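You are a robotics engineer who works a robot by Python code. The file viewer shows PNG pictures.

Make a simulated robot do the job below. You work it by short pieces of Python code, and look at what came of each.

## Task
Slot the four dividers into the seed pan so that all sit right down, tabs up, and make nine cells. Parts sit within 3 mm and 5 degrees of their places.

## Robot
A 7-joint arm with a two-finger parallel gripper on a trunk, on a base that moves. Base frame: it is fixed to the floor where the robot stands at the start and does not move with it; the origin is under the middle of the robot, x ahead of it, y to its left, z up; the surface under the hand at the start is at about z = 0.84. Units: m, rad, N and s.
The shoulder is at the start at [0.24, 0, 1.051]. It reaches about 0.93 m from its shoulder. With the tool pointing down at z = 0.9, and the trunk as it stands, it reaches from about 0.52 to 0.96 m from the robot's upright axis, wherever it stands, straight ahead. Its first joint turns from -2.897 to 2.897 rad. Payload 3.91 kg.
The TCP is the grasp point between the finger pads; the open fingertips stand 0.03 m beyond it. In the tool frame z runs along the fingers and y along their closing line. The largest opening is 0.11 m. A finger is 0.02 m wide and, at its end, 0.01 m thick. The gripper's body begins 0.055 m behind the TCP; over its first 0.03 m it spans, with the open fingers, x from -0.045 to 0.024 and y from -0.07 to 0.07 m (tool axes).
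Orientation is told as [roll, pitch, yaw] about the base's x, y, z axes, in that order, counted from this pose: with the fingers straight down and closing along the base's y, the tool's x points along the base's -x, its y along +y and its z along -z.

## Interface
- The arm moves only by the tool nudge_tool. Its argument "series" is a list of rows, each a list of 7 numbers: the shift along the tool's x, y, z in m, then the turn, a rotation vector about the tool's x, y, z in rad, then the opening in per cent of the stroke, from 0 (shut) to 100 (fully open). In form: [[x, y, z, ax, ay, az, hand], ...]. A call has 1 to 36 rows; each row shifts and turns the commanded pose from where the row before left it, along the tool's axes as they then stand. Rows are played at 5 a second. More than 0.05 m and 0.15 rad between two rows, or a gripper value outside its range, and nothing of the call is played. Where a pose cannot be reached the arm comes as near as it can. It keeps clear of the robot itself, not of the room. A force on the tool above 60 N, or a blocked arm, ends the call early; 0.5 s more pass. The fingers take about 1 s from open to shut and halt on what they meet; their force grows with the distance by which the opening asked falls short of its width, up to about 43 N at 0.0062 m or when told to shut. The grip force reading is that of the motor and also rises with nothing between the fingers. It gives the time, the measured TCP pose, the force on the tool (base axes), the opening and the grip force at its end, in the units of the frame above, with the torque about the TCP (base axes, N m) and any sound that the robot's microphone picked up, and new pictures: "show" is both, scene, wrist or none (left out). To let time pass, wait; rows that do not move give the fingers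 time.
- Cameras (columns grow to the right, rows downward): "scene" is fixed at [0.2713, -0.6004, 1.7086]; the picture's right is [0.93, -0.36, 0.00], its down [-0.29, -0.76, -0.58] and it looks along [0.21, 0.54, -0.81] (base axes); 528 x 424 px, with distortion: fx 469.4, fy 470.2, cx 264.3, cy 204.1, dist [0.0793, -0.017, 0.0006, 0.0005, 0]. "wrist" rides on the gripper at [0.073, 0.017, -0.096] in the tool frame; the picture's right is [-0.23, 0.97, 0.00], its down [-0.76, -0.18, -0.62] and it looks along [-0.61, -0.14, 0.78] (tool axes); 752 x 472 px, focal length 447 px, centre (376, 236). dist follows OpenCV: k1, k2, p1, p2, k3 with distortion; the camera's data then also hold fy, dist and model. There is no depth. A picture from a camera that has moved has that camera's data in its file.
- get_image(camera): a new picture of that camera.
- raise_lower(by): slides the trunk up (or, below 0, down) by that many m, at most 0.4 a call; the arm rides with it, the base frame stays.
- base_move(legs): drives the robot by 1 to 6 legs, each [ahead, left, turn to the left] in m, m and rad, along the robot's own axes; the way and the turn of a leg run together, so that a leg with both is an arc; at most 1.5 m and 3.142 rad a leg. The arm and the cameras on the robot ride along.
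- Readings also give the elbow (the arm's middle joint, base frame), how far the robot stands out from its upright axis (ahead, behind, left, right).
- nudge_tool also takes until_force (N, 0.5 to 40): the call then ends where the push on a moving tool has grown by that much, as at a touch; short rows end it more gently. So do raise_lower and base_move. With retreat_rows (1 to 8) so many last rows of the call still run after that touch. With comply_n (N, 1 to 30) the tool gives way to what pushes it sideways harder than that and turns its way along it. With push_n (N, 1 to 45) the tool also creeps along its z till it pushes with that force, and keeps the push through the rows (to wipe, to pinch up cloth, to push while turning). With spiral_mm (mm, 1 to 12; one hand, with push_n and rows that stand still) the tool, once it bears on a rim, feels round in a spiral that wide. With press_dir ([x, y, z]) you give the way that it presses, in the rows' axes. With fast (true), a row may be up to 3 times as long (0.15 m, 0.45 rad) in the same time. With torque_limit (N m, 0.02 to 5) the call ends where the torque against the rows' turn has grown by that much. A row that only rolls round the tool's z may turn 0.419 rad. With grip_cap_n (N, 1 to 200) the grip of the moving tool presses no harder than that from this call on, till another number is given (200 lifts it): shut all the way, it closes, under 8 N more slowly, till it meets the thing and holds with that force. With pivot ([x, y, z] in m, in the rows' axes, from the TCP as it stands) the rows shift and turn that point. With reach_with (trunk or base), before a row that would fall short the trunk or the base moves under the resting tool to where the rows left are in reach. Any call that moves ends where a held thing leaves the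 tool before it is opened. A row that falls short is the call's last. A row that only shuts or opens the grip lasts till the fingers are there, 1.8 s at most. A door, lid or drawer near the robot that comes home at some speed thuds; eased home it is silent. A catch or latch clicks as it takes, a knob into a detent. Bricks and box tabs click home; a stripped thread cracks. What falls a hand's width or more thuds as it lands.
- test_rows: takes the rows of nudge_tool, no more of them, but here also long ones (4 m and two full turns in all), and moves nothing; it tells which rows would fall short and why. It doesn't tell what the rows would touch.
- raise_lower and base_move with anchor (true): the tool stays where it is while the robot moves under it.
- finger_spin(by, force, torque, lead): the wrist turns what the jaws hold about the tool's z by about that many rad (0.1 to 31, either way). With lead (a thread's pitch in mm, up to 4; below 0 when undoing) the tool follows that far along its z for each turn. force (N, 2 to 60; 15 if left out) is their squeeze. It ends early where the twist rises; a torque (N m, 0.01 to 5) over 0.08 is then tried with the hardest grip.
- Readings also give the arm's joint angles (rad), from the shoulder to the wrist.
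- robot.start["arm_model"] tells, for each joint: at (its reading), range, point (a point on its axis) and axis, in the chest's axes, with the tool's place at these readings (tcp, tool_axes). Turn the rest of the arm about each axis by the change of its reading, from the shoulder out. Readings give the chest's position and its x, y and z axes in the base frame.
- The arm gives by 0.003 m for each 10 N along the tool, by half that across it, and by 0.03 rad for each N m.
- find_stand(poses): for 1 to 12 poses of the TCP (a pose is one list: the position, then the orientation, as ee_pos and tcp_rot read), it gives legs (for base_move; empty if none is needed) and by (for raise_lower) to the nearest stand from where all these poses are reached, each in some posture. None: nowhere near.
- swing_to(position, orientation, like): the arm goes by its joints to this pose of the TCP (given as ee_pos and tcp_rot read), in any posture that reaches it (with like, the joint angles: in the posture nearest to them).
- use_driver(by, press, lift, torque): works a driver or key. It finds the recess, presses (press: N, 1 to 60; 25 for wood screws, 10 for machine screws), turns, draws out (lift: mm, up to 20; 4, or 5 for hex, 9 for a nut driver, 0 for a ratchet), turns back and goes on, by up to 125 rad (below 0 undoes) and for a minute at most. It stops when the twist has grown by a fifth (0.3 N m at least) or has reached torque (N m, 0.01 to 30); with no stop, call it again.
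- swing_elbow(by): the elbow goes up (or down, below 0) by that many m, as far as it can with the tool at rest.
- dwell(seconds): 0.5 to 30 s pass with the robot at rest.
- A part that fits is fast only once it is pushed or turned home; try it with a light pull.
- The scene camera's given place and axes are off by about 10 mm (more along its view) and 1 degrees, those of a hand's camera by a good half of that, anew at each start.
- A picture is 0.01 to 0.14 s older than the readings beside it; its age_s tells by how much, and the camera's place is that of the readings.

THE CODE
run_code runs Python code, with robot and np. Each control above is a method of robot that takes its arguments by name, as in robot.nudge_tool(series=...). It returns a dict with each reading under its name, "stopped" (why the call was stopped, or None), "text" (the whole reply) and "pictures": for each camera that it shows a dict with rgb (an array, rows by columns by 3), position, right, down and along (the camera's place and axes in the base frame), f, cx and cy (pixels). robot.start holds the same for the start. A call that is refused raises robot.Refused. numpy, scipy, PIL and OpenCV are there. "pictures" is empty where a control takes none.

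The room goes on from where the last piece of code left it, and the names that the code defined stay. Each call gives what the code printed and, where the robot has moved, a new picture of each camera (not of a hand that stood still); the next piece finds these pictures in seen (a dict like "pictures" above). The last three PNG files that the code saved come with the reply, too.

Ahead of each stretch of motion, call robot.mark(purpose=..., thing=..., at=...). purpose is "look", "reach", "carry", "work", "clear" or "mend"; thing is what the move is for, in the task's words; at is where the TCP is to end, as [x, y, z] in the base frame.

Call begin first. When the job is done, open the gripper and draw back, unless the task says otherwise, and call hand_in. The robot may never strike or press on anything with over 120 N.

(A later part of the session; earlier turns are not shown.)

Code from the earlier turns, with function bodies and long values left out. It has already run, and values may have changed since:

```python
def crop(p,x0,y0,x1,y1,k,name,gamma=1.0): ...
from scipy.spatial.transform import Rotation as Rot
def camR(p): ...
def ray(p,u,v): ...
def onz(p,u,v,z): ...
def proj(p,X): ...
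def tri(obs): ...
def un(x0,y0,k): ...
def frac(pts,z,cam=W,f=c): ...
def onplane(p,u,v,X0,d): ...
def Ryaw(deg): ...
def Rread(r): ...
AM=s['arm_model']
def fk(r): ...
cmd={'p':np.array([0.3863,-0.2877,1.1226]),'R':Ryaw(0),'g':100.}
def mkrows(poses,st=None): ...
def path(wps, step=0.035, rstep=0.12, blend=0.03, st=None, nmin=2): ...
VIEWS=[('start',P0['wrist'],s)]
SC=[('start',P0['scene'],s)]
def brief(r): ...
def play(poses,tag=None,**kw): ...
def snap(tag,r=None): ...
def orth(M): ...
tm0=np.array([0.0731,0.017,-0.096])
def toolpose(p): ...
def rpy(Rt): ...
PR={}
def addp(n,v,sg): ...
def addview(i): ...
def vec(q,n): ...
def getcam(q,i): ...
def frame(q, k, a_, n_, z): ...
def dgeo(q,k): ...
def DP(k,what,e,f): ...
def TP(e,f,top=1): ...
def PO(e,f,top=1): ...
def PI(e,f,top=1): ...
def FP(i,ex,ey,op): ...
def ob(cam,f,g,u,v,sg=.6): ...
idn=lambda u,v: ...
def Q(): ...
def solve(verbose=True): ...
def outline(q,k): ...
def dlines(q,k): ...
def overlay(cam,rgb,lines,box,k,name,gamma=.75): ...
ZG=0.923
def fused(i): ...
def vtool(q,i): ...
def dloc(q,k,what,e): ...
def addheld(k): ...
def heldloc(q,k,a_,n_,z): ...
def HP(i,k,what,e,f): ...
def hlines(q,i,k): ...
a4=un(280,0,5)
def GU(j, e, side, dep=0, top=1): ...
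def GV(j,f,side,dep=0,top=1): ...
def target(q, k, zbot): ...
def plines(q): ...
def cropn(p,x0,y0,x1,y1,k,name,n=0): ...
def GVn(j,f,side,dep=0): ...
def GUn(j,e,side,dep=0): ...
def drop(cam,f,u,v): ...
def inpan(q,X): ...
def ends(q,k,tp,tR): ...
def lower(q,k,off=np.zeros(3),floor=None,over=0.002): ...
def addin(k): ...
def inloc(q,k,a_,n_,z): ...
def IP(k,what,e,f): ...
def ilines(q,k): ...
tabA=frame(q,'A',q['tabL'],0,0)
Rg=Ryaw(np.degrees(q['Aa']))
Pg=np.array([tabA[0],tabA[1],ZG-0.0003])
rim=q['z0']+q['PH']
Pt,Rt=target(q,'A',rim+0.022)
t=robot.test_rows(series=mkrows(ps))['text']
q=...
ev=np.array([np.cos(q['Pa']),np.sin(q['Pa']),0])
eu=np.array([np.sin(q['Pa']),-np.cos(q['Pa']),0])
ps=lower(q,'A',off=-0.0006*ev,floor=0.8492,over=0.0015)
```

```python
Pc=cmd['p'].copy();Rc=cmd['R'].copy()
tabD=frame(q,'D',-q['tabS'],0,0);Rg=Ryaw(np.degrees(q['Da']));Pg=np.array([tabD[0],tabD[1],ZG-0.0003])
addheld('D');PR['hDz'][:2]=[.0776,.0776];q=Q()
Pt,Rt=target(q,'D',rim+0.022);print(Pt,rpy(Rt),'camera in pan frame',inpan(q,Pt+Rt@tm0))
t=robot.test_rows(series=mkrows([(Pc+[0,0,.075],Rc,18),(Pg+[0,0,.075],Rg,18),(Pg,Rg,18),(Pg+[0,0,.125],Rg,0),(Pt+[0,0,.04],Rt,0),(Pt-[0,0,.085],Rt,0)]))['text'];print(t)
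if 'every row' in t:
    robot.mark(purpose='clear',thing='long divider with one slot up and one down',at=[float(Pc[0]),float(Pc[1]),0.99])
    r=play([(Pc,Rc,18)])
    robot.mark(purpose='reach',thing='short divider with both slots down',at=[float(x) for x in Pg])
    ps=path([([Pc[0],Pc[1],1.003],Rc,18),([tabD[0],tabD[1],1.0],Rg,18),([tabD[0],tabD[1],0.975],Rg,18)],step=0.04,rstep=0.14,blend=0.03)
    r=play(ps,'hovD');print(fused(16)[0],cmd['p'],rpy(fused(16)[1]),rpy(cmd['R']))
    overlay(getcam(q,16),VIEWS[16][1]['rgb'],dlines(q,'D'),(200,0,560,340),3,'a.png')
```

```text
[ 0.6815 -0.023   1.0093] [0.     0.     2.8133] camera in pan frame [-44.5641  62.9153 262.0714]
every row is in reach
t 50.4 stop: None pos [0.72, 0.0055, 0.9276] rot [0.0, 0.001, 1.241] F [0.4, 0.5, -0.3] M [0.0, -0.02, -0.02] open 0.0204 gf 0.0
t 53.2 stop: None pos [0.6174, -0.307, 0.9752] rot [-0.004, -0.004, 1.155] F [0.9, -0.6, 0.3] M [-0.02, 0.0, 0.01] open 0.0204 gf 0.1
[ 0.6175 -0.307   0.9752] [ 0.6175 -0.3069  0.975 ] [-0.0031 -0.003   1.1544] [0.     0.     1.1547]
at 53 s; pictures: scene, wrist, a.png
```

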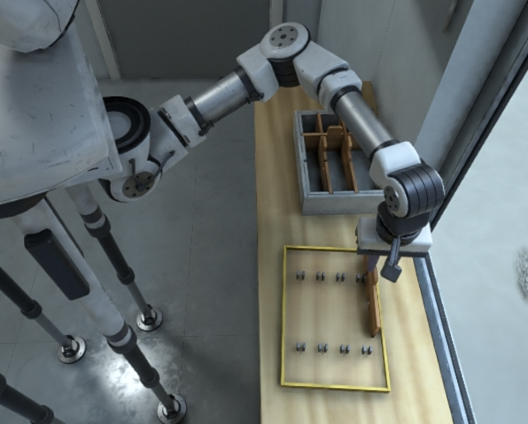

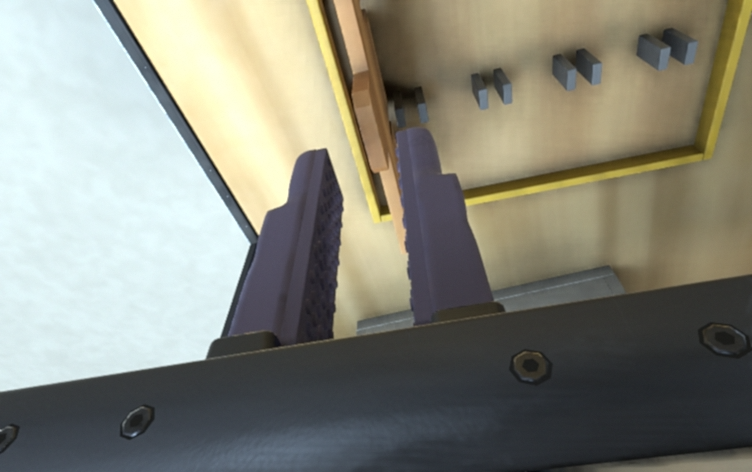

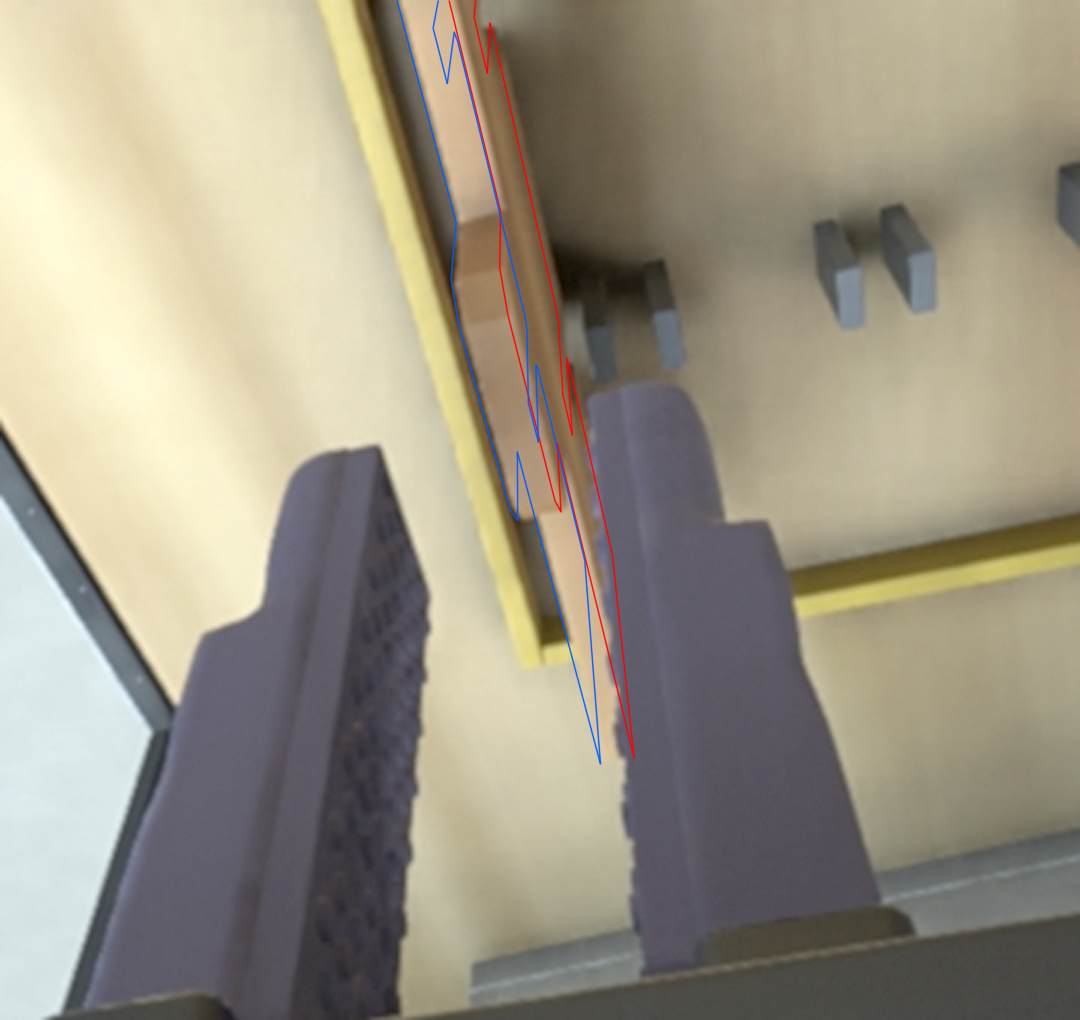

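```python
r=play(path([(Pg,Rg,15)],step=0.015)+[(Pg,Rg,0)],'gripD')
print(fused(17)[0],rpy(fused(17)[1]))
crop(VIEWS[17][1],280,0,480,230,5,'a.png',0.7)
```

```text
t 55.5 stop: None pos [0.6167, -0.3075, 0.9234] rot [-0.004, -0.004, 1.155] F [0.3, 0.1, 0.5] M [0.0, -0.03, 0.02] open 0.0053 gf 43.1
[ 0.6174 -0.3074  0.9226] [-0.0037 -0.0038  1.154 ]
at 56 s; pictures: scene, wrist, a.png
```

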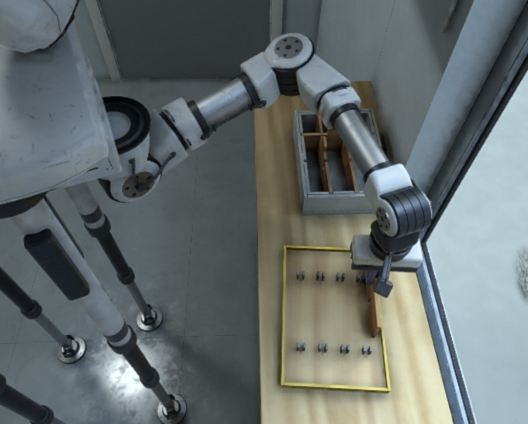

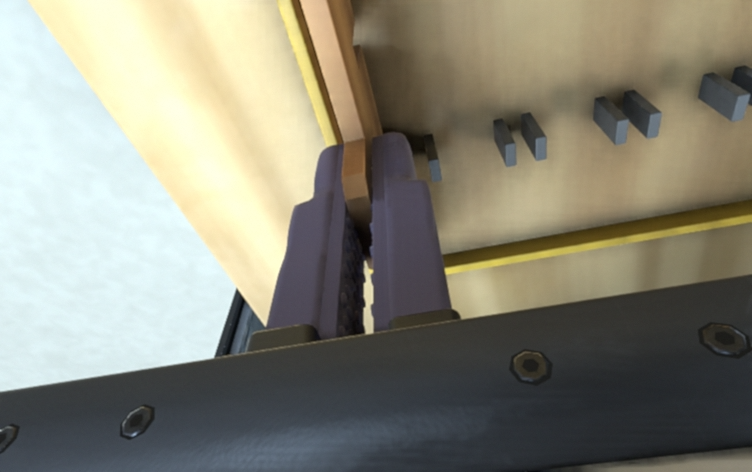

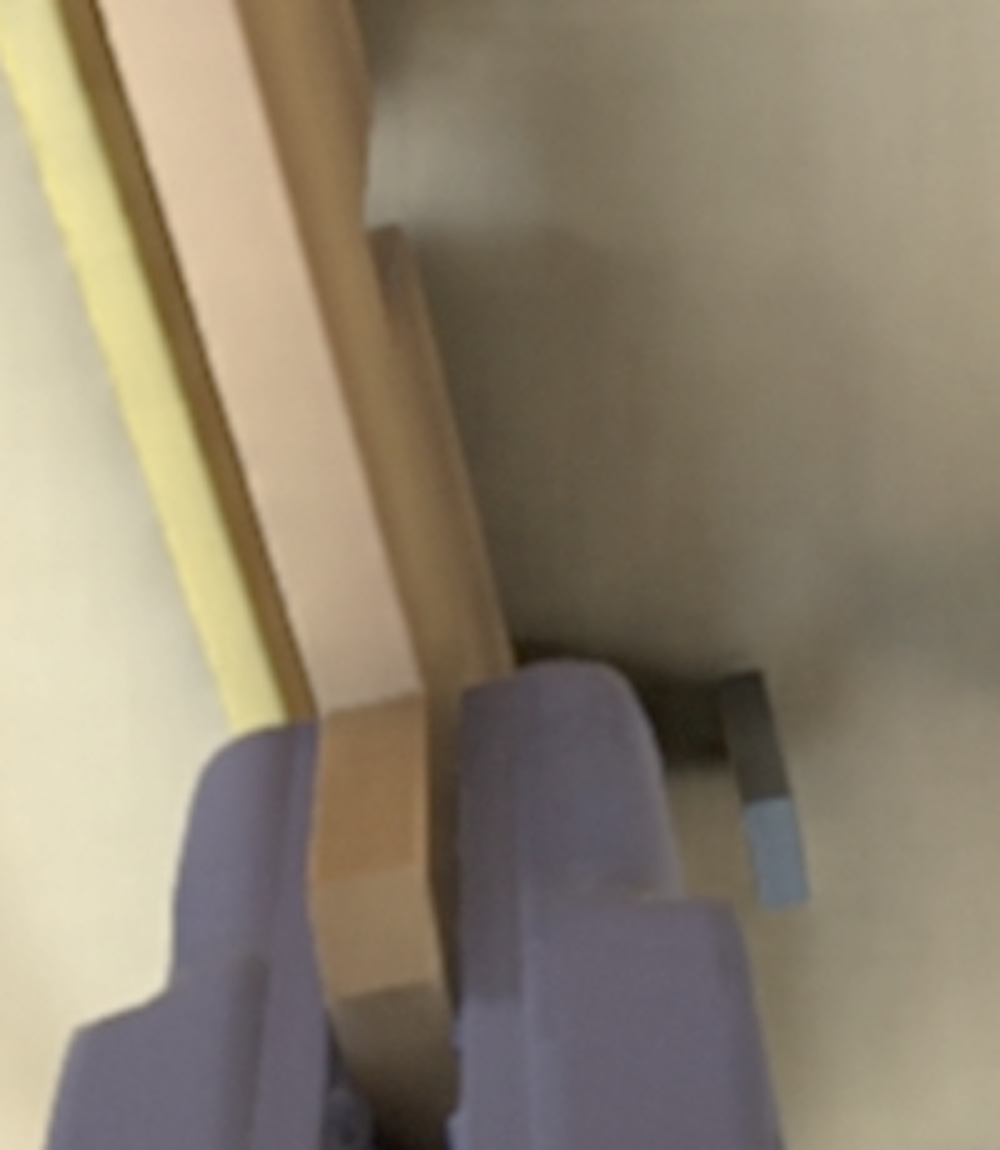

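```python
PR['hDz'][:2]=[.077,.077]
for w,e,f,u,v in [('root',-1,1,324,714),('root',-1,-1,423,692),('sh',-1,1,308,886),('sh',-1,-1,424,861),('tab',-1,1,326,1005),('tab',-1,-1,443,979)]:ob(17,a4,HP(17,'D',w,e,f),u,v)
ob(17,a4,HP(17,'D','m0',1,-1),403,226,1)
solve(False);q=Q();rim=q['z0']+q['PH']
for k in 'CBAD':print(k,vec(q,'h'+k),vec(q,'hr'+k))
Pt,Rt=target(q,'D',rim+0.022);print(Pt,rpy(Rt))
robot.mark(purpose='carry',thing='short divider with both slots down',at=[float(Pt[0]),float(Pt[1]),0.927])
ps=path([([Pg[0],Pg[1],1.04],Rg,0),([Pt[0],Pt[1],1.045],Rt,0),(Pt,Rt,0)],step=0.035,blend=0.04)
print('camera max u',max(inpan(q,p+R_@tm0)[1] for p,R_,g in ps))
t=robot.test_rows(series=mkrows(ps))['text'];print(len(ps),t)
if 'every row' in t:
    r=play(ps,'carD');addin('A');q=Q()
    overlay(getcam(q,18),VIEWS[18][1]['rgb'],plines(q)+ilines(q,'B')+ilines(q,'C')+ilines(q,'A'),(30,0,700,340),2,'a.png')
    crop(SC[18][1],280,75,430,225,7,'c.png',0.8)
    print(ends(q,'D',*fused(18)),ends(q,'D',cmd['p'],cmd['R']),r['joint angles'])
```

```text
rms 0.8148150071968935 [(np.int64(4), 0, array([ 1. , -2.5])), (np.int64(18), 0, array([-0.4, -2.2])), (np.int64(77), 1, array([-1.1, -3.2])), (np.int64(108), 2, array([-0.6,  2.7])), (np.int64(164), 4, array([-2.8, -0.3])), (np.int64(185), 5, array([-3.3,  1.8])), (np.int64(221), 6, array([ 0.3, -2.7])), (np.int64(230), 7, array([2.2, 0.3])), (np.int64(237), 7, array([2.4, 1. ])), (np.int64(257), 10, array([-2.4, -0.8]))]
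C [ 0.0005 -0.      0.0771] [-0.0001 -0.0016 -0.0001]
B [0.0008 0.0001 0.077 ] [0.0002 0.0023 0.0003]
A [ 0.0004 -0.      0.0782] [-0.0003 -0.0045  0.0006]
D [0.0008 0.     0.0769] [0.0009 0.0008 0.    ]
[ 0.6808 -0.0227  1.0086] [ 0.0009 -0.0008  2.8132]
camera max u 62.23624542891301
19 every row is in reach
t 59.7 stop: None pos [0.6798, -0.022, 1.0085] rot [0.001, 0.003, 2.812] F [0.2, -0.4, -0.3] M [-0.01, 0.01, 0.02] open 0.0052 gf 42.6
[[-27.2  84.9  89.1]
 [-26.9 -86.1  88.5]] [[-27.6  85.5  88.5]
 [-27.6 -85.5  88.5]] [-0.977, 1.892, 1.353, 1.923, 1.194, 1.651, -0.668]
at 60 s; pictures: scene, wrist, a.png, c.png
```

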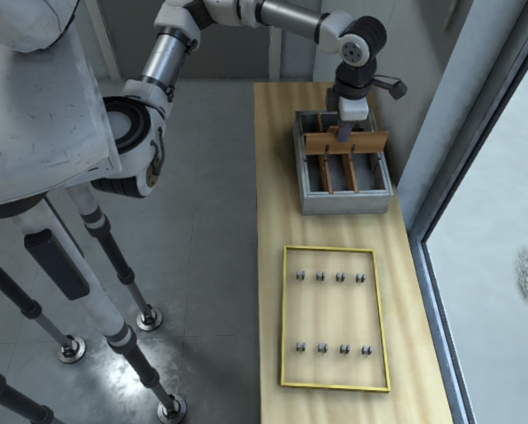

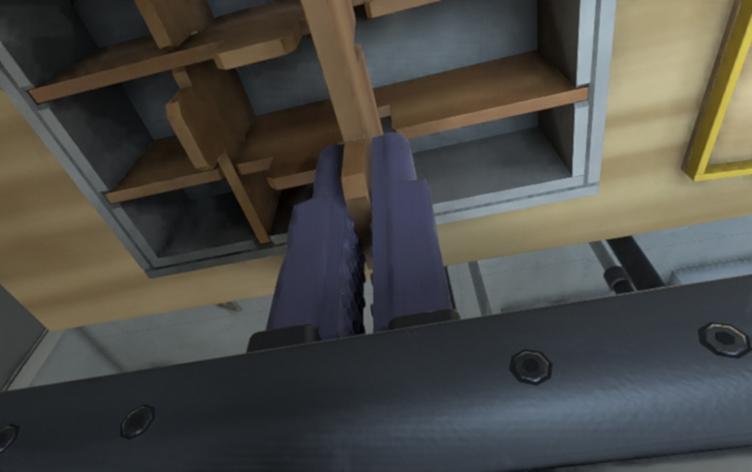

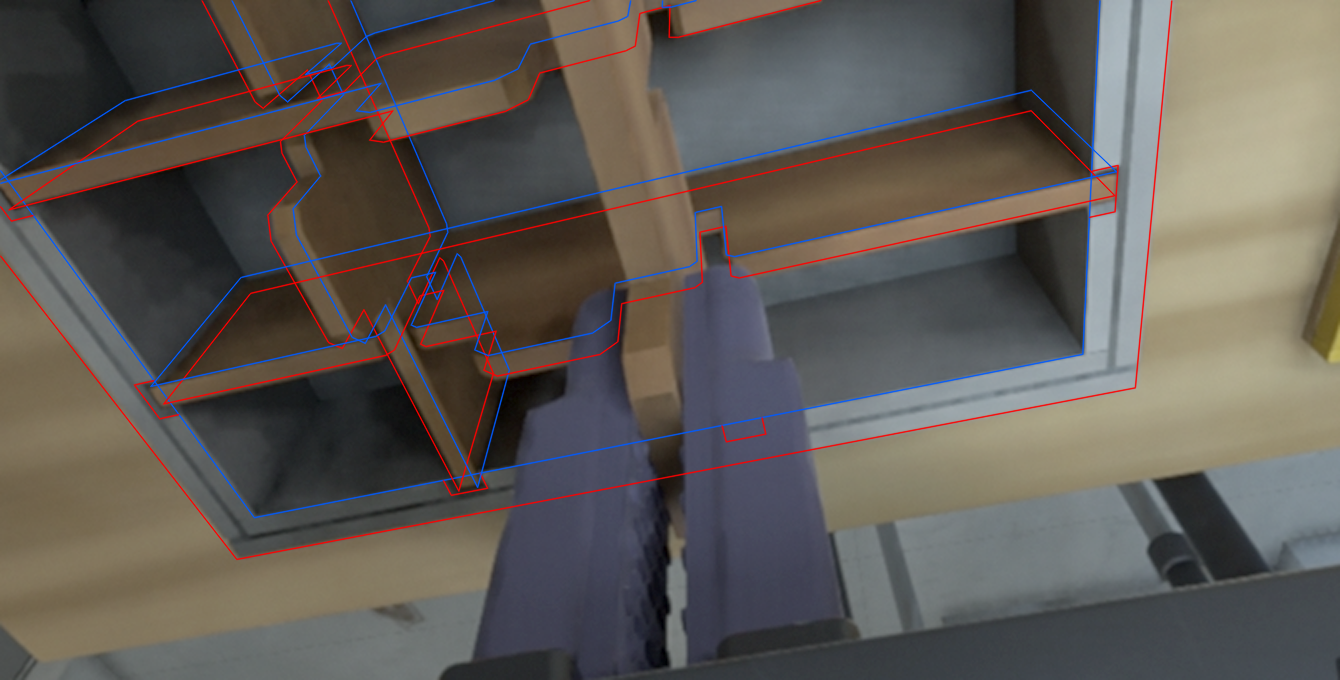

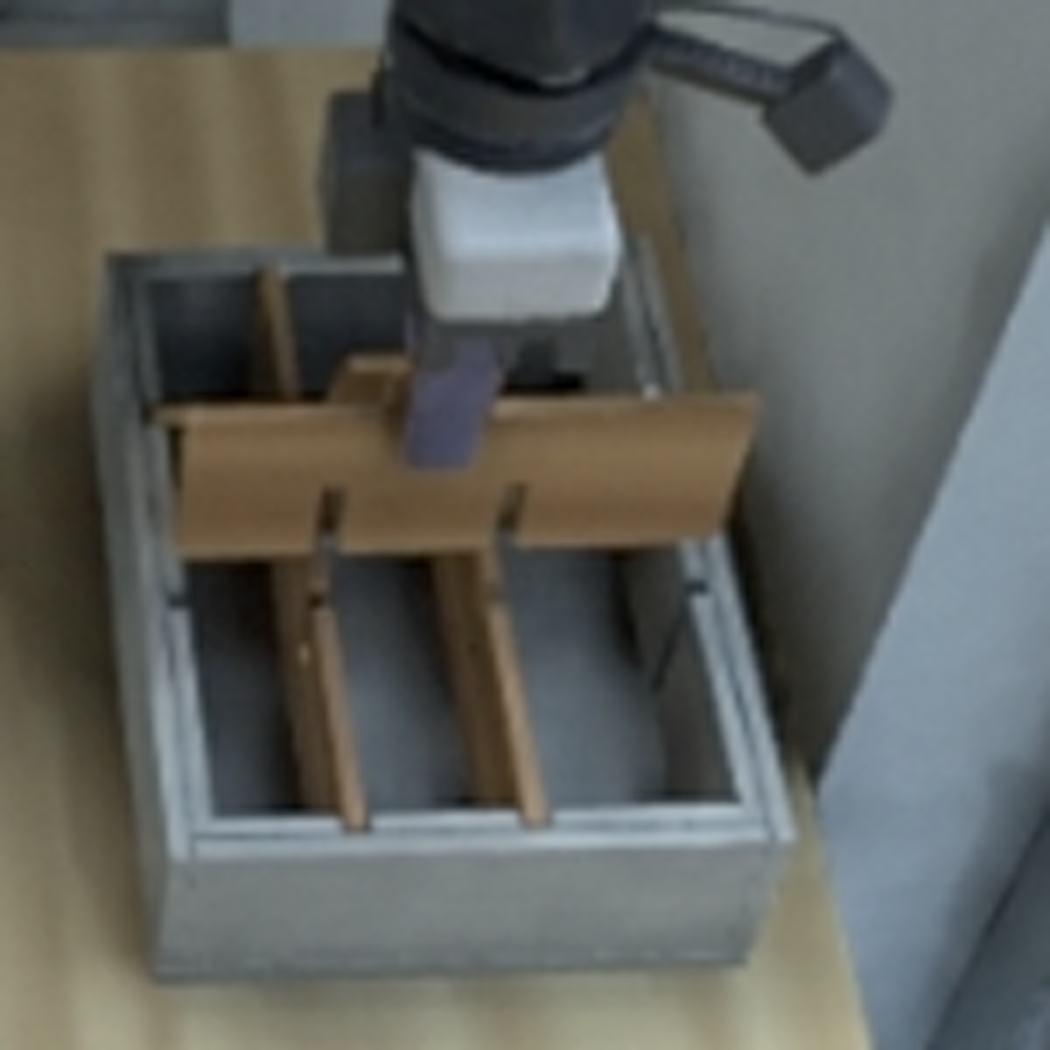

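```python
cropn(VIEWS[18][1],190,0,430,200,5,'a.png');cropn(VIEWS[18][1],10,70,290,290,4,'b.png');cropn(VIEWS[18][1],520,60,630,210,7,'c.png')
```

```text
at 60 s; pictures: a.png, b.png, c.png
```

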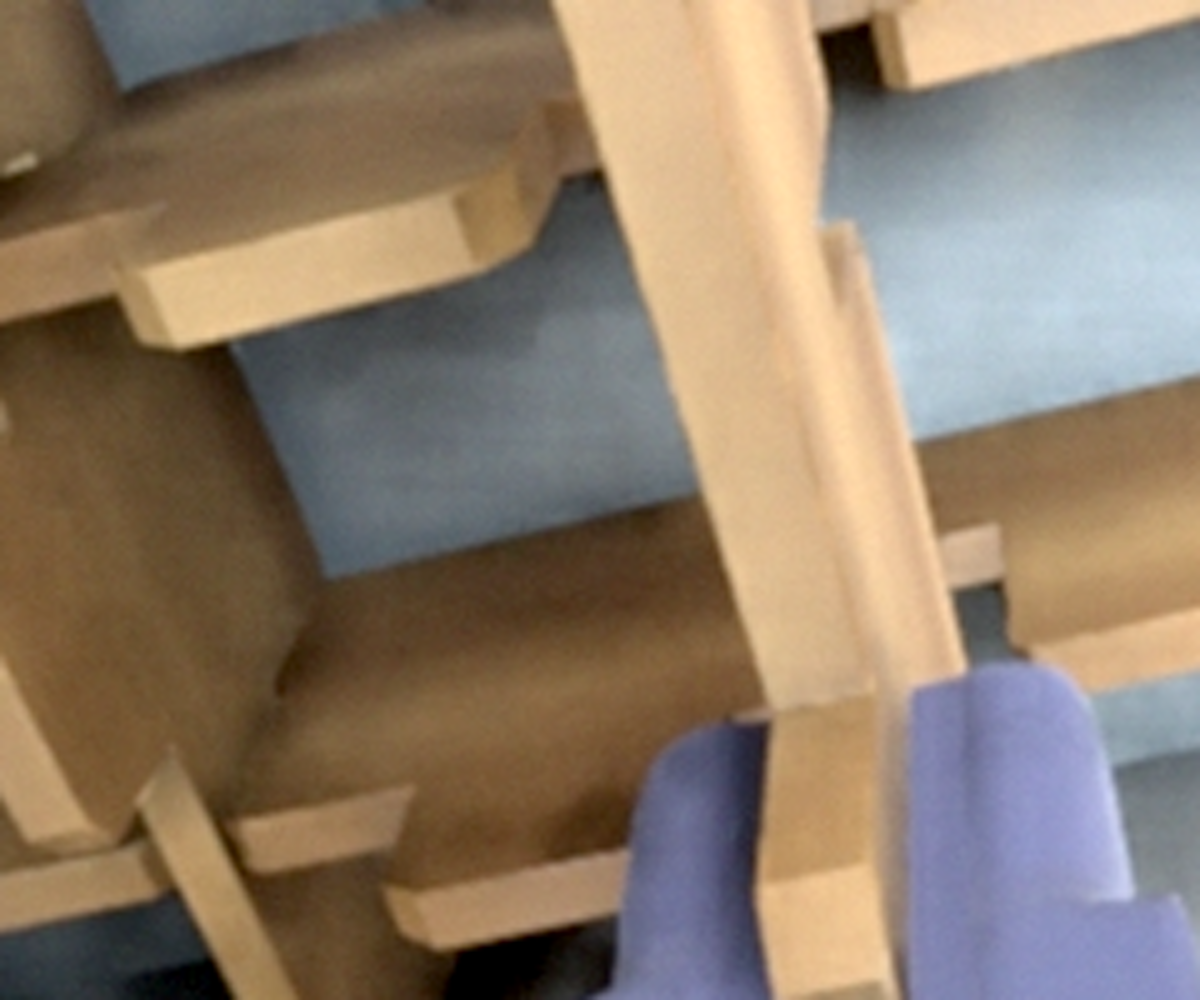

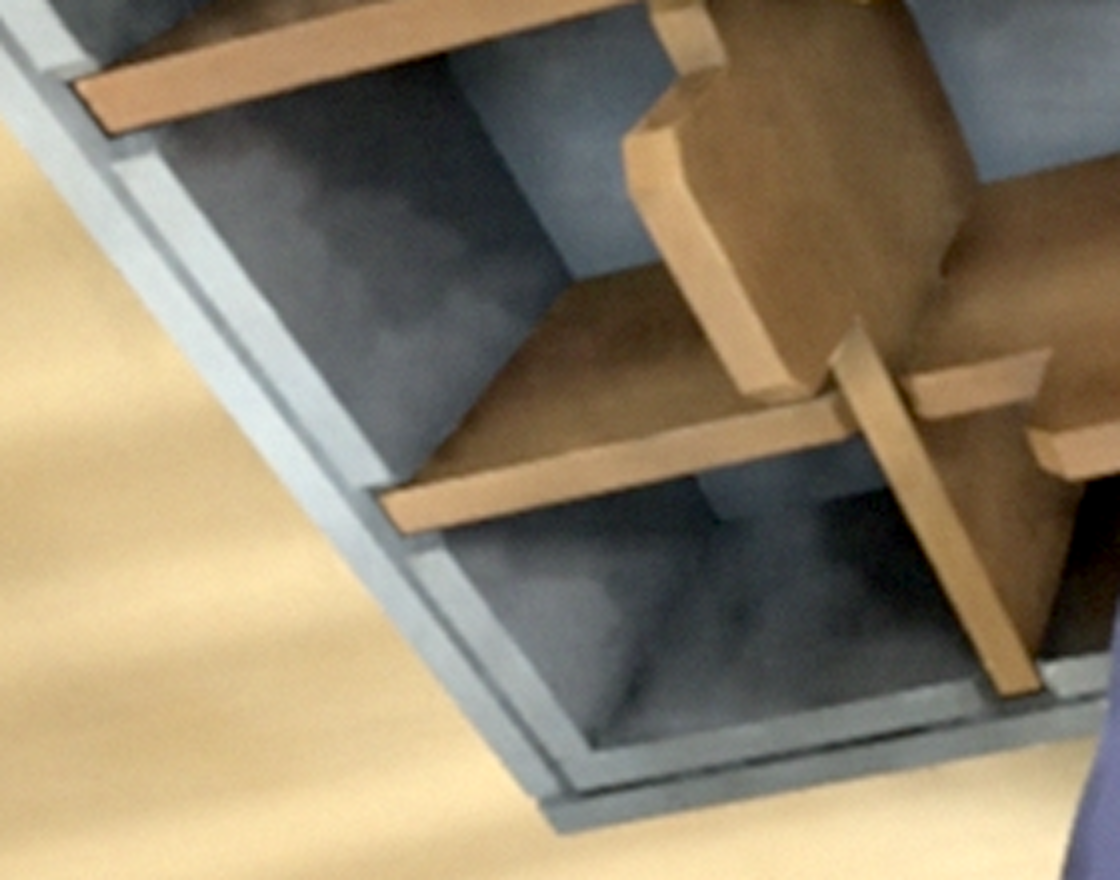

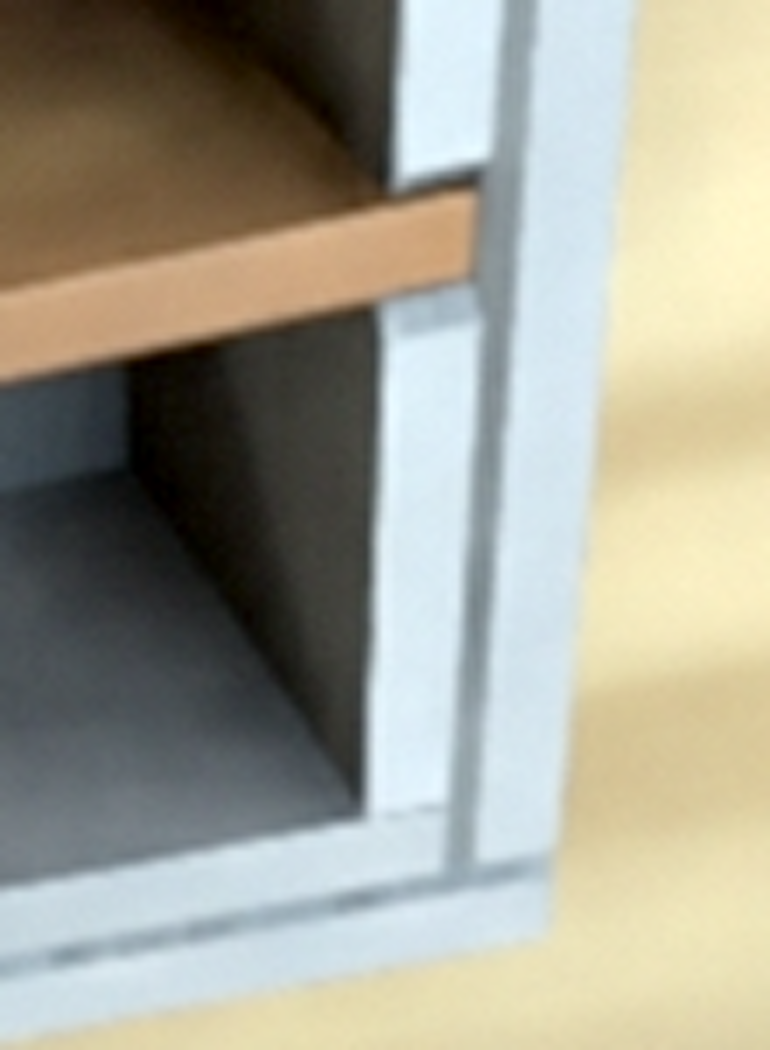

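```python
addview(18);a8=un(190,0,5);b8=un(10,70,4);c8=un(520,60,7)
for n in('jCa','jCn'):addp(n,0,.001)
def IP2(what,e,f):
    def g(q):
        a_,z=dloc(q,'C',what,e);return inloc(q,'C',a_+q['jCa'],f*q['t']/2+q['jCn'],z)
    return g
for g,u,v in [(IP('A','tab',1,1),143,270),(IP('A','tab',1,-1),176,353),(IP('A','tab',-1,1),449,194),(IP('A','tab',-1,-1),478,273),(IP('A','m0',-1,-1),909,91),(IP2('s0',-1,1),998,521),(IP2('s0',-1,-1),1003,577),(IP2('root',1,1),415,786),(IP2('tab',1,-1),441,951),(IP2('m1',-1,-1),263,873)]:ob(18,a8,g,u,v)
for g,u,v in [(IP('A','top',1,1),73,82),(IP('A','top',1,-1),111,135),(IP2('top',1,1),378,495),(IP2('top',1,-1),406,535),(IP('B','top',-1,-1),1002,697),(IP('B','top',-1,1),1042,689),(PI(1,-1),593,750),(PO(1,-1),560,835)]:ob(18,b8,g,u,v)
for g,u,v in [(IP2('top',-1,1),477,185),(IP2('top',-1,-1),471,278),(GU(1,-1,-1),383,342),(GU(1,-1,-1,1),480,320),(GU(1,-1,1,1),492,159),(PI(-1,-1),364,815),(PO(-1,-1),549,933)]:ob(18,c8,g,u,v)
solve();q=Q()
print('D now',ends(q,'D',*vtool(q,18)),'cmd',ends(q,'D',cmd['p'],cmd['R']))
print('groove v',q['v1']+q['dv1'],'C slot',q['v1']+q['iCa']+q['jCa'],'A slot',q['v1']+q['iAa'],'C n',q['iCn']+q['jCn'],'A n',q['iAn'])
```

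```text
rms 0.8189196006415578 [(np.int64(4), 0, array([ 1.2, -2.4])), (np.int64(18), 0, array([-0.4, -2.2])), (np.int64(77), 1, array([-1.2, -3.2])), (np.int64(108), 2, array([-0.6,  2.7])), (np.int64(164), 4, array([-2.7, -0.3])), (np.int64(185), 5, array([-3.3,  1.8])), (np.int64(221), 6, array([ 0.3, -2.7])), (np.int64(230), 7, array([2.3, 0.2])), (np.int64(237), 7, array([2.5, 0.9])), (np.int64(257), 10, array([-2.4, -0.9])), (np.int64(307), 18, array([ 2.5, -1.4]))]
wtx -2.4±0.3; wrx -9.8±0.8; stx 6.0±3.1; srx -12.5±3.3; wty 0.1±0.1; wry -12.8±0.9; sty -2.9±2.5; sry -1.0±3.7; wtz 1.2±0.6; wrz 0.1±1.0; stz 9.5±3.2; srz -1.5±1.3; z0 843.3±0.6; H 61.2±0.3; t 5.7±0.0; th 22.0±0.1; tw 32.3±0.1; tc 4.0±0.0; LL 240.7±0.4; LS 170.9±0.3; v1 -27.9±0.1; v2 52.1±0.2; u1 -38.1±0.2; u2 18.0±0.1; sw 7.1±0.1; sd 30.8±0.3; tabL 12.0±0.1; tabS -10.2±0.1; sc 1.9±0.1; Ax 459.6±0.3; Ay -303.3±0.3; Aa 1164.5±1.7; Bx 475.2±0.3; By -344.4±0.3; Ba 1176.2±1.7; Cx 523.5±0.3; Cy -334.5±0.3; Ca 1124.3±1.8; Dx 613.4±0.3; Dy -316.3±0.3; Da 1154.6±1.8; Tx 529.2±0.6; Ty -322.2±0.4; Ta 1161.3±1.8; TW 189.7±0.8; TL 280.0±1.0; TH 11.3±1.2; Px 700.0±0.2; Py -0.4±0.2; Pa 1242.5±1.1; PW 189.3±0.3; PL 259.4±0.4; PH 66.4±0.5; wall 13.9±0.1; gd 6.0±4.0; gw 6.8±0.1; pf 7.4±0.6; gc 3.0±3.0; fw 9.6±0.2; fz 29.9±0.5; fo 1.1±0.2; v0tx -0.4±0.3; v0rx 1.4±1.0; v0ty 0.5±0.3; v0ry 0.4±0.8; v0tz 0.2±0.3; v0rz 0.5±0.8; v1tx -0.2±0.2; v1rx 0.3±0.8; v1ty -0.1±0.2; v1ry 0.0±0.8; v1tz -0.1±0.3; v1rz -0.5±0.8; v2tx 0.3±0.2; v2rx 0.2±0.9; v2ty -0.2±0.2; v2ry -0.8±1.0; v2tz -0.0±0.2; v2rz 0.0±0.8; v3tx -0.0±0.2; v3rx 0.2±1.0; v3ty -0.1±0.2; v3ry 0.1±1.0; v3tz -0.2±0.3; v3rz -0.0±0.9; v4tx 0.9±0.2; v4rx -0.0±0.9; v4ty 0.3±0.2; v4ry 0.7±0.9; v4tz -0.2±0.2; v4rz -0.1±0.8; hCx 0.6±0.3; hCy 0.0±0.1; hCz 76.9±0.7; hrCx 0.1±1.8; hrCy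 -1.6±3.3; hrCz -0.1±1.7; v5tx 0.1±0.2; v5rx -0.1±0.9; v5ty 0.1±0.2; v5ry -0.2±0.9; v5tz 0.0±0.2; v5rz -0.1±0.8; du1 -0.1±0.2; du2 0.2±0.2; dv1 0.4±0.2; dv2 0.1±0.2; gm 10.9±0.1; ld 5.7±0.1; v6tx -0.0±0.2; v6rx 0.1±0.9; v6ty -0.5±0.2; v6ry -0.3±0.9; v6tz -0.2±0.2; v6rz -0.1±0.8; v7tx -0.1±0.2; v7rx -0.6±1.0; v7ty 0.3±0.2; v7ry -0.2±0.9; v7tz 0.1±0.2; v7rz 0.2±0.8; hBx 0.8±0.4; hBy 0.1±0.1; hBz 77.0±0.7; hrBx 0.3±1.7; hrBy 1.7±3.3; hrBz 0.2±2.0; v10tx -0.2±0.3; v10rx -0.9±0.9; v10ty -0.4±0.3; v10ry 0.2±0.9; v10tz 0.1±0.2; v10rz -0.1±0.7; iCa -1.3±0.3; iCn 0.6±0.3; iCz -0.4±0.4; hAx 0.5±0.3; hAy -0.0±0.1; hAz 78.0±0.7; hrAx -0.2±1.8; hrAy -4.5±3.7; hrAz 0.5±1.8; iBa -0.0±1.2; iBn 0.2±0.8; iBz -0.6±1.6; hDx 0.8±0.4; hDy 0.0±0.1; hDz 76.9±0.8; hrDx 1.0±1.9; hrDy 0.9±3.3; hrDz -0.0±2.0; iAa -0.8±0.3; iAn -0.0±0.3; iAz -0.3±0.6; v18tx 0.1±0.3; v18rx 0.6±0.9; v18ty 0.2±0.2; v18ry 0.1±1.0; v18tz 0.3±0.2; v18rz 0.1±0.8; jCa 0.7±0.3; jCn -0.3±0.4
D now [[-26.7  84.9  89.2]
 [-26.5 -86.1  88.7]] cmd [[-27.3  85.5  88.4]
 [-27.3 -85.4  88.4]]
groove v -0.027496736776413136 C slot -0.02850936233279864 A slot -0.02867321015222298 C n 0.00030235242987775723 A n -6.148779454165207e-06
at 60 s; pictures: none, as the robot has not moved
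```

```python
ps=lower(q,'D',off=-0.0010*ev+0.0005*eu,floor=0.8492,over=0.0017);print(len(ps),ps[-1][0])
r=play(ps,'downD',until_force=7)
print(fused(19)[0],ends(q,'D',*fused(19)))
crop(SC[19][1],280,75,430,225,7,'c.png',0.8)
```

```text
25 [ 0.6809 -0.0239  0.9244]
t 64.9 stop: None pos [0.6815, -0.0251, 0.9268] rot [-0.001, 0.002, 2.814] F [1.8, 2.6, 4.7] M [0.08, 0.12, 0.08] open 0.0052 gf 43.1
[ 0.6811 -0.0244  0.9269] [[-28.8  86.5   7. ]
 [-28.8 -84.4   6.5]]
at 65 s; pictures: scene, wrist, c.png
```

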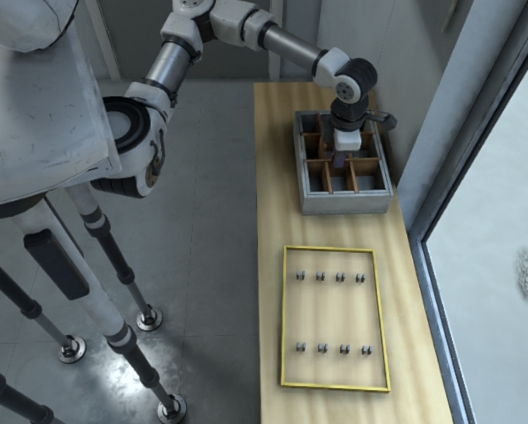

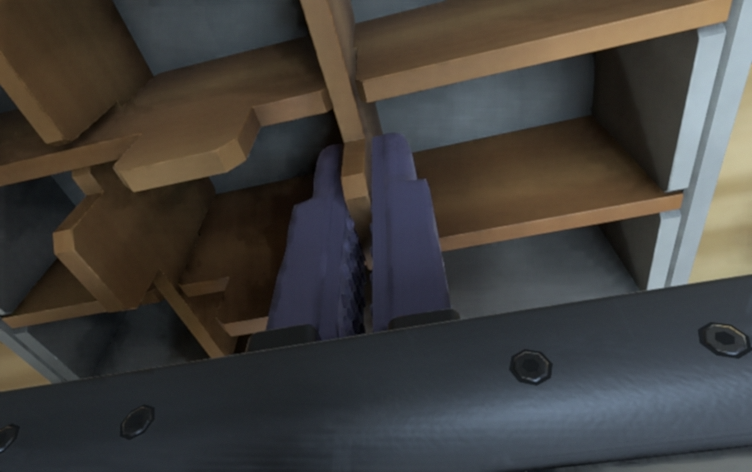

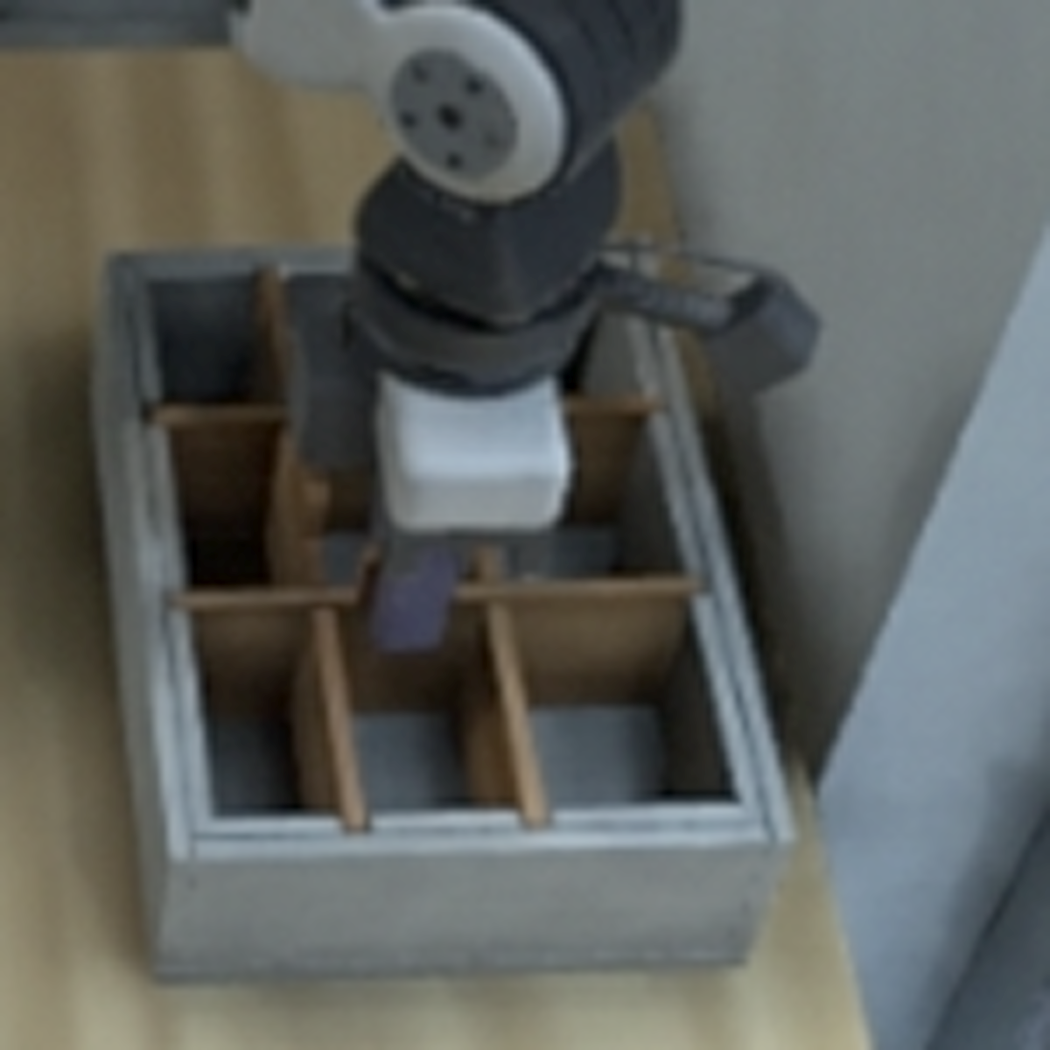

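```python
Pc=cmd['p'].copy();Rc=cmd['R'].copy()
robot.mark(purpose='clear',thing='short divider with both slots down',at=[float(Pc[0]),float(Pc[1]),1.10])
ps=[(Pc+[0,0,0.001],Rc,18)]
ps+=path([([Pc[0],Pc[1],0.985],Rc,18),([Pc[0],Pc[1],1.10],Rc,100)],step=0.028,blend=0.005,st={'p':ps[0][0],'R':Rc,'g':18})
r=play(ps,'end');addin('D');q=Q()
crop(SC[20][1],280,85,410,225,8,'c.png',0.75)
tops=[l[1:-2] for k in 'ABCD' for l in ilines(q,k)]
overlay(getcam(q,'S'),SC[20][1]['rgb'],plines(q)[:2]+[np.array([IP(k,w,e,0)(q) for w,e in[('top',-1),('root',-1),('tab',-1),('tab',1),('root',1),('top',1)]]) for k in 'ABCD'],(280,85,410,225),8,'b.png')
overlay(getcam(q,20),VIEWS[20][1]['rgb'],plines(q)+sum([ilines(q,k) for k in 'BCD'],[]),(100,0,560,200),3,'a.png')
```

```text
t 67.2 stop: None pos [0.6812, -0.0234, 1.0965] rot [0.001, -0.007, 2.81] F [0.2, 0.2, -0.5] M [0.04, -0.01, -0.01] open 0.1098 gf 0.1
at 67 s; hardest press of base, trunk or arm so far: 36 N; pictures: scene, wrist, c.png, b.png, a.png
```

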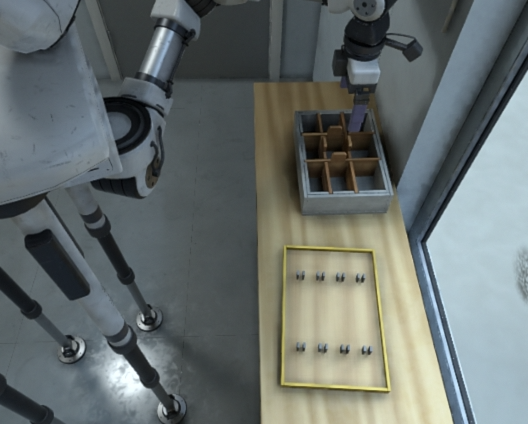

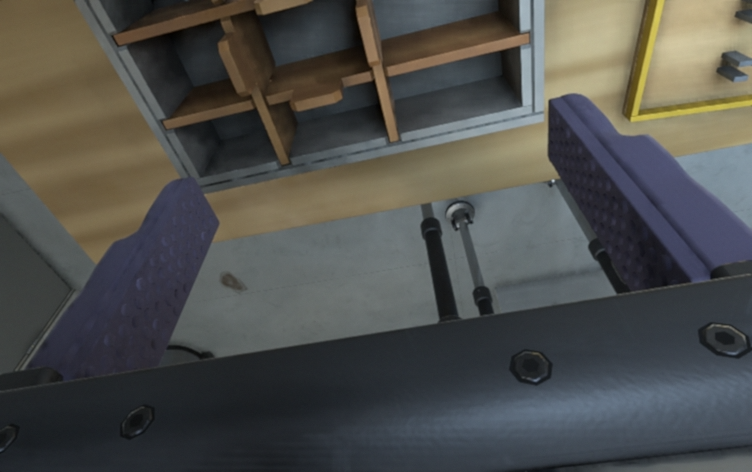

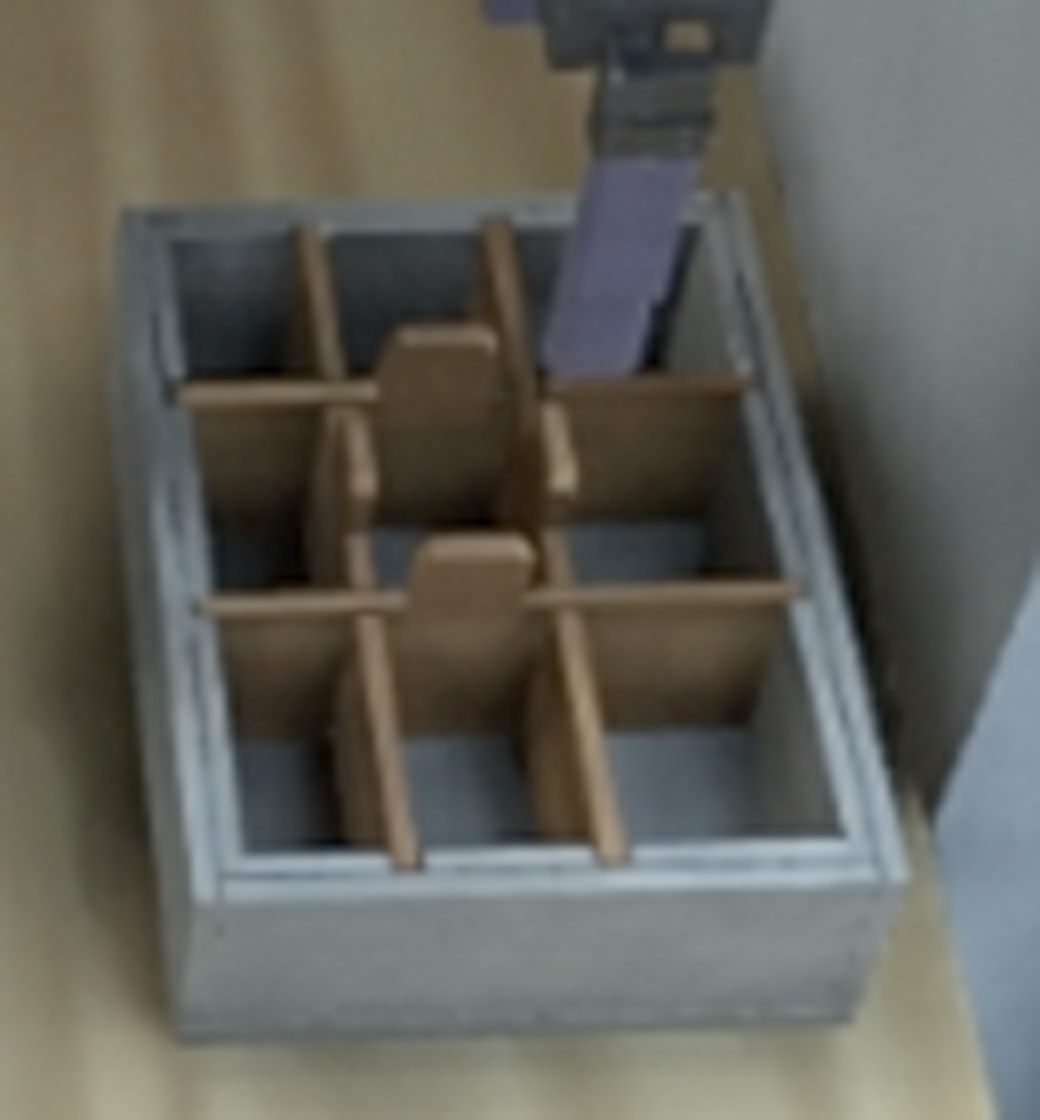

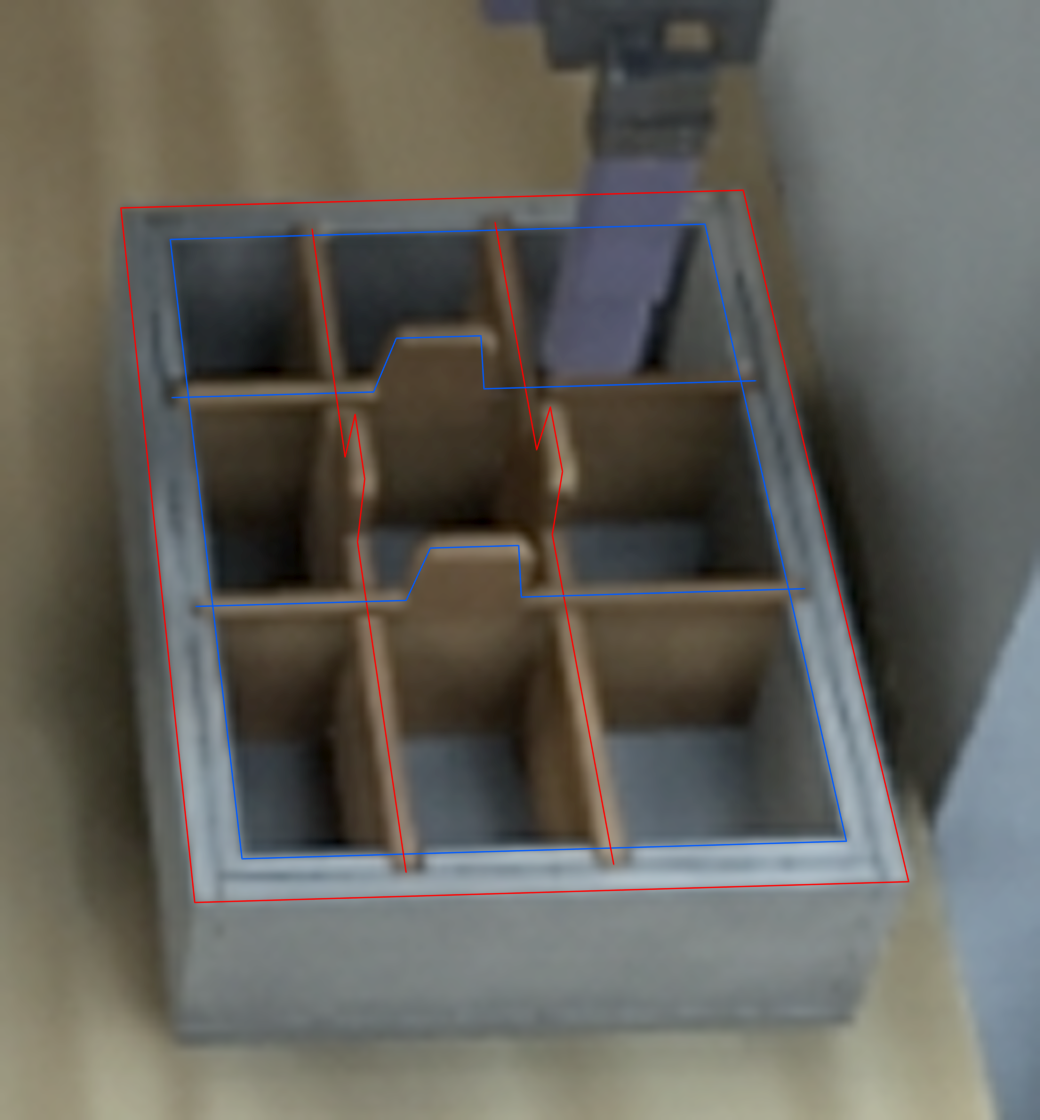

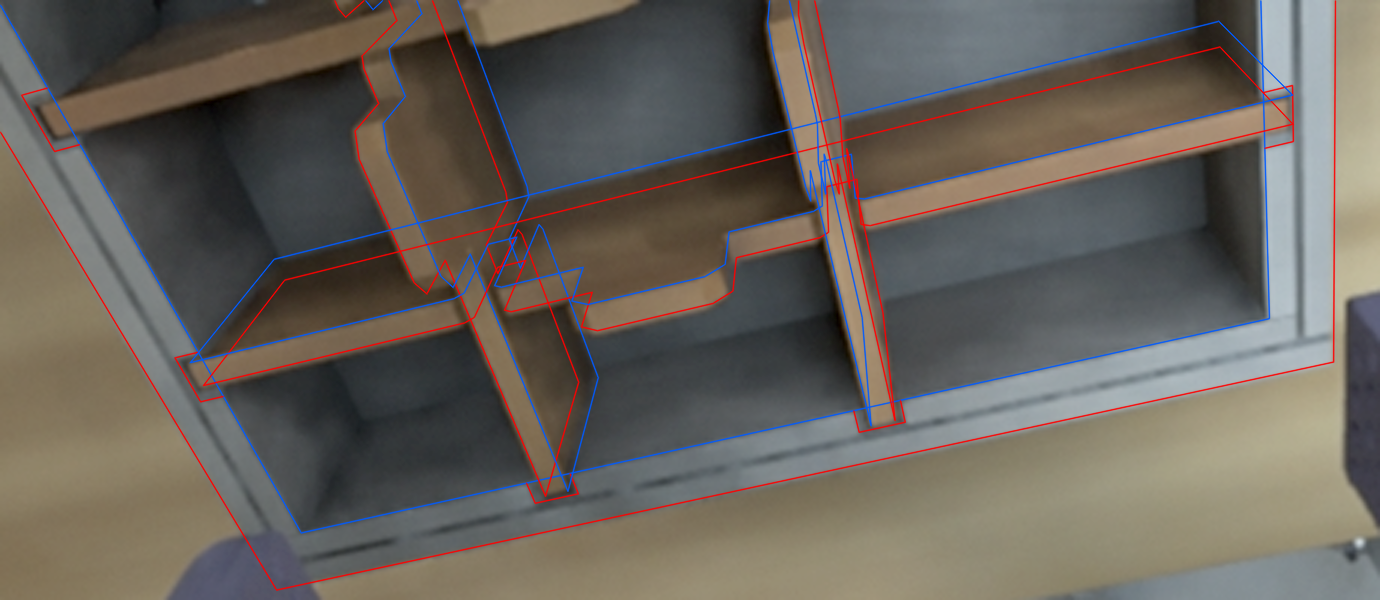

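```python
print(r['text']);print(fused(20)[0],rpy(fused(20)[1]),cmd['p'],rpy(cmd['R']))
def jpts(r):
    qq=np.array(r['joint angles'])-np.array(AM['at']);Rm=np.eye(3);t=np.zeros(3);out=[]
    for i in range(7):
        ax=np.array(AM['axis'][i]);ax=ax/np.linalg.norm(ax);pt=np.array(AM['point'][i]);out.append(Rm@pt+t+r['chest position'])
        Ri=Rot.from_rotvec(ax*qq[i]).as_matrix();t=Rm@(pt-Ri@pt)+t;Rm=Rm@Ri
    return np.array(out)
for i in(5,10,18,20):print(VIEWS[i][0],np.array([inpan(q,x) for x in jpts(VIEWS[i][2])[3:6]]).round(0).tolist())
crop(SC[20][1],150,0,528,130,3,'a.png',0.8);crop(SC[16][1],250,0,528,130,4,'b.png',0.8)
```

```text
clock: 67.2
ee_pos: [0.6812, -0.0234, 1.0965]
tcp_rot: [0.001, -0.007, 2.81]
wrist_force: [0.2, 0.2, -0.5]
moment: [0.04, -0.01, -0.01]
opening: 0.1098
gripper_force: 0.1
joint angles: [-0.953, 2.009, 1.239, 1.775, 1.061, 1.778, -0.62]
elbow: [0.4513, 0.2386, 1.2133]
joints allow a turn about the tool's z of: [3.665, -2.443]
the wrist leant on something, up to 38 N
trunk travel left (down, up): [-0.566, 0.117]
robot x, y, heading: [0.0009, -0.001, -0.003]
stands out: [0.772, 0.34, 0.34, 0.34]
chest position: [0.1402, 0.0004, 1.0493]
chest axes: [[1.0, 0.0, -0.001], [0.0, 1.0, 0.0002], [0.001, -0.0002, 1.0]]
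hardest press of base, trunk or arm so far: 36 N
[ 0.6806 -0.0233  1.0964] [ 0.001  -0.006   2.8105] [ 0.6809 -0.0239  1.1   ] [ 0.001  -0.0009  2.8132]
carC1 [[142.0, -253.0, 323.0], [64.0, -171.0, 367.0], [-142.0, -53.0, 427.0]]
carB [[190.0, -334.0, 288.0], [166.0, -221.0, 320.0], [51.0, -11.0, 370.0]]
carD [[170.0, -313.0, 328.0], [126.0, -204.0, 350.0], [-26.0, -12.0, 371.0]]
end [[151.0, -312.0, 369.0], [112.0, -205.0, 409.0], [-27.0, -10.0, 459.0]]
at 67 s; hardest press of base, trunk or arm so far: 36 N; pictures: a.png, b.png
```

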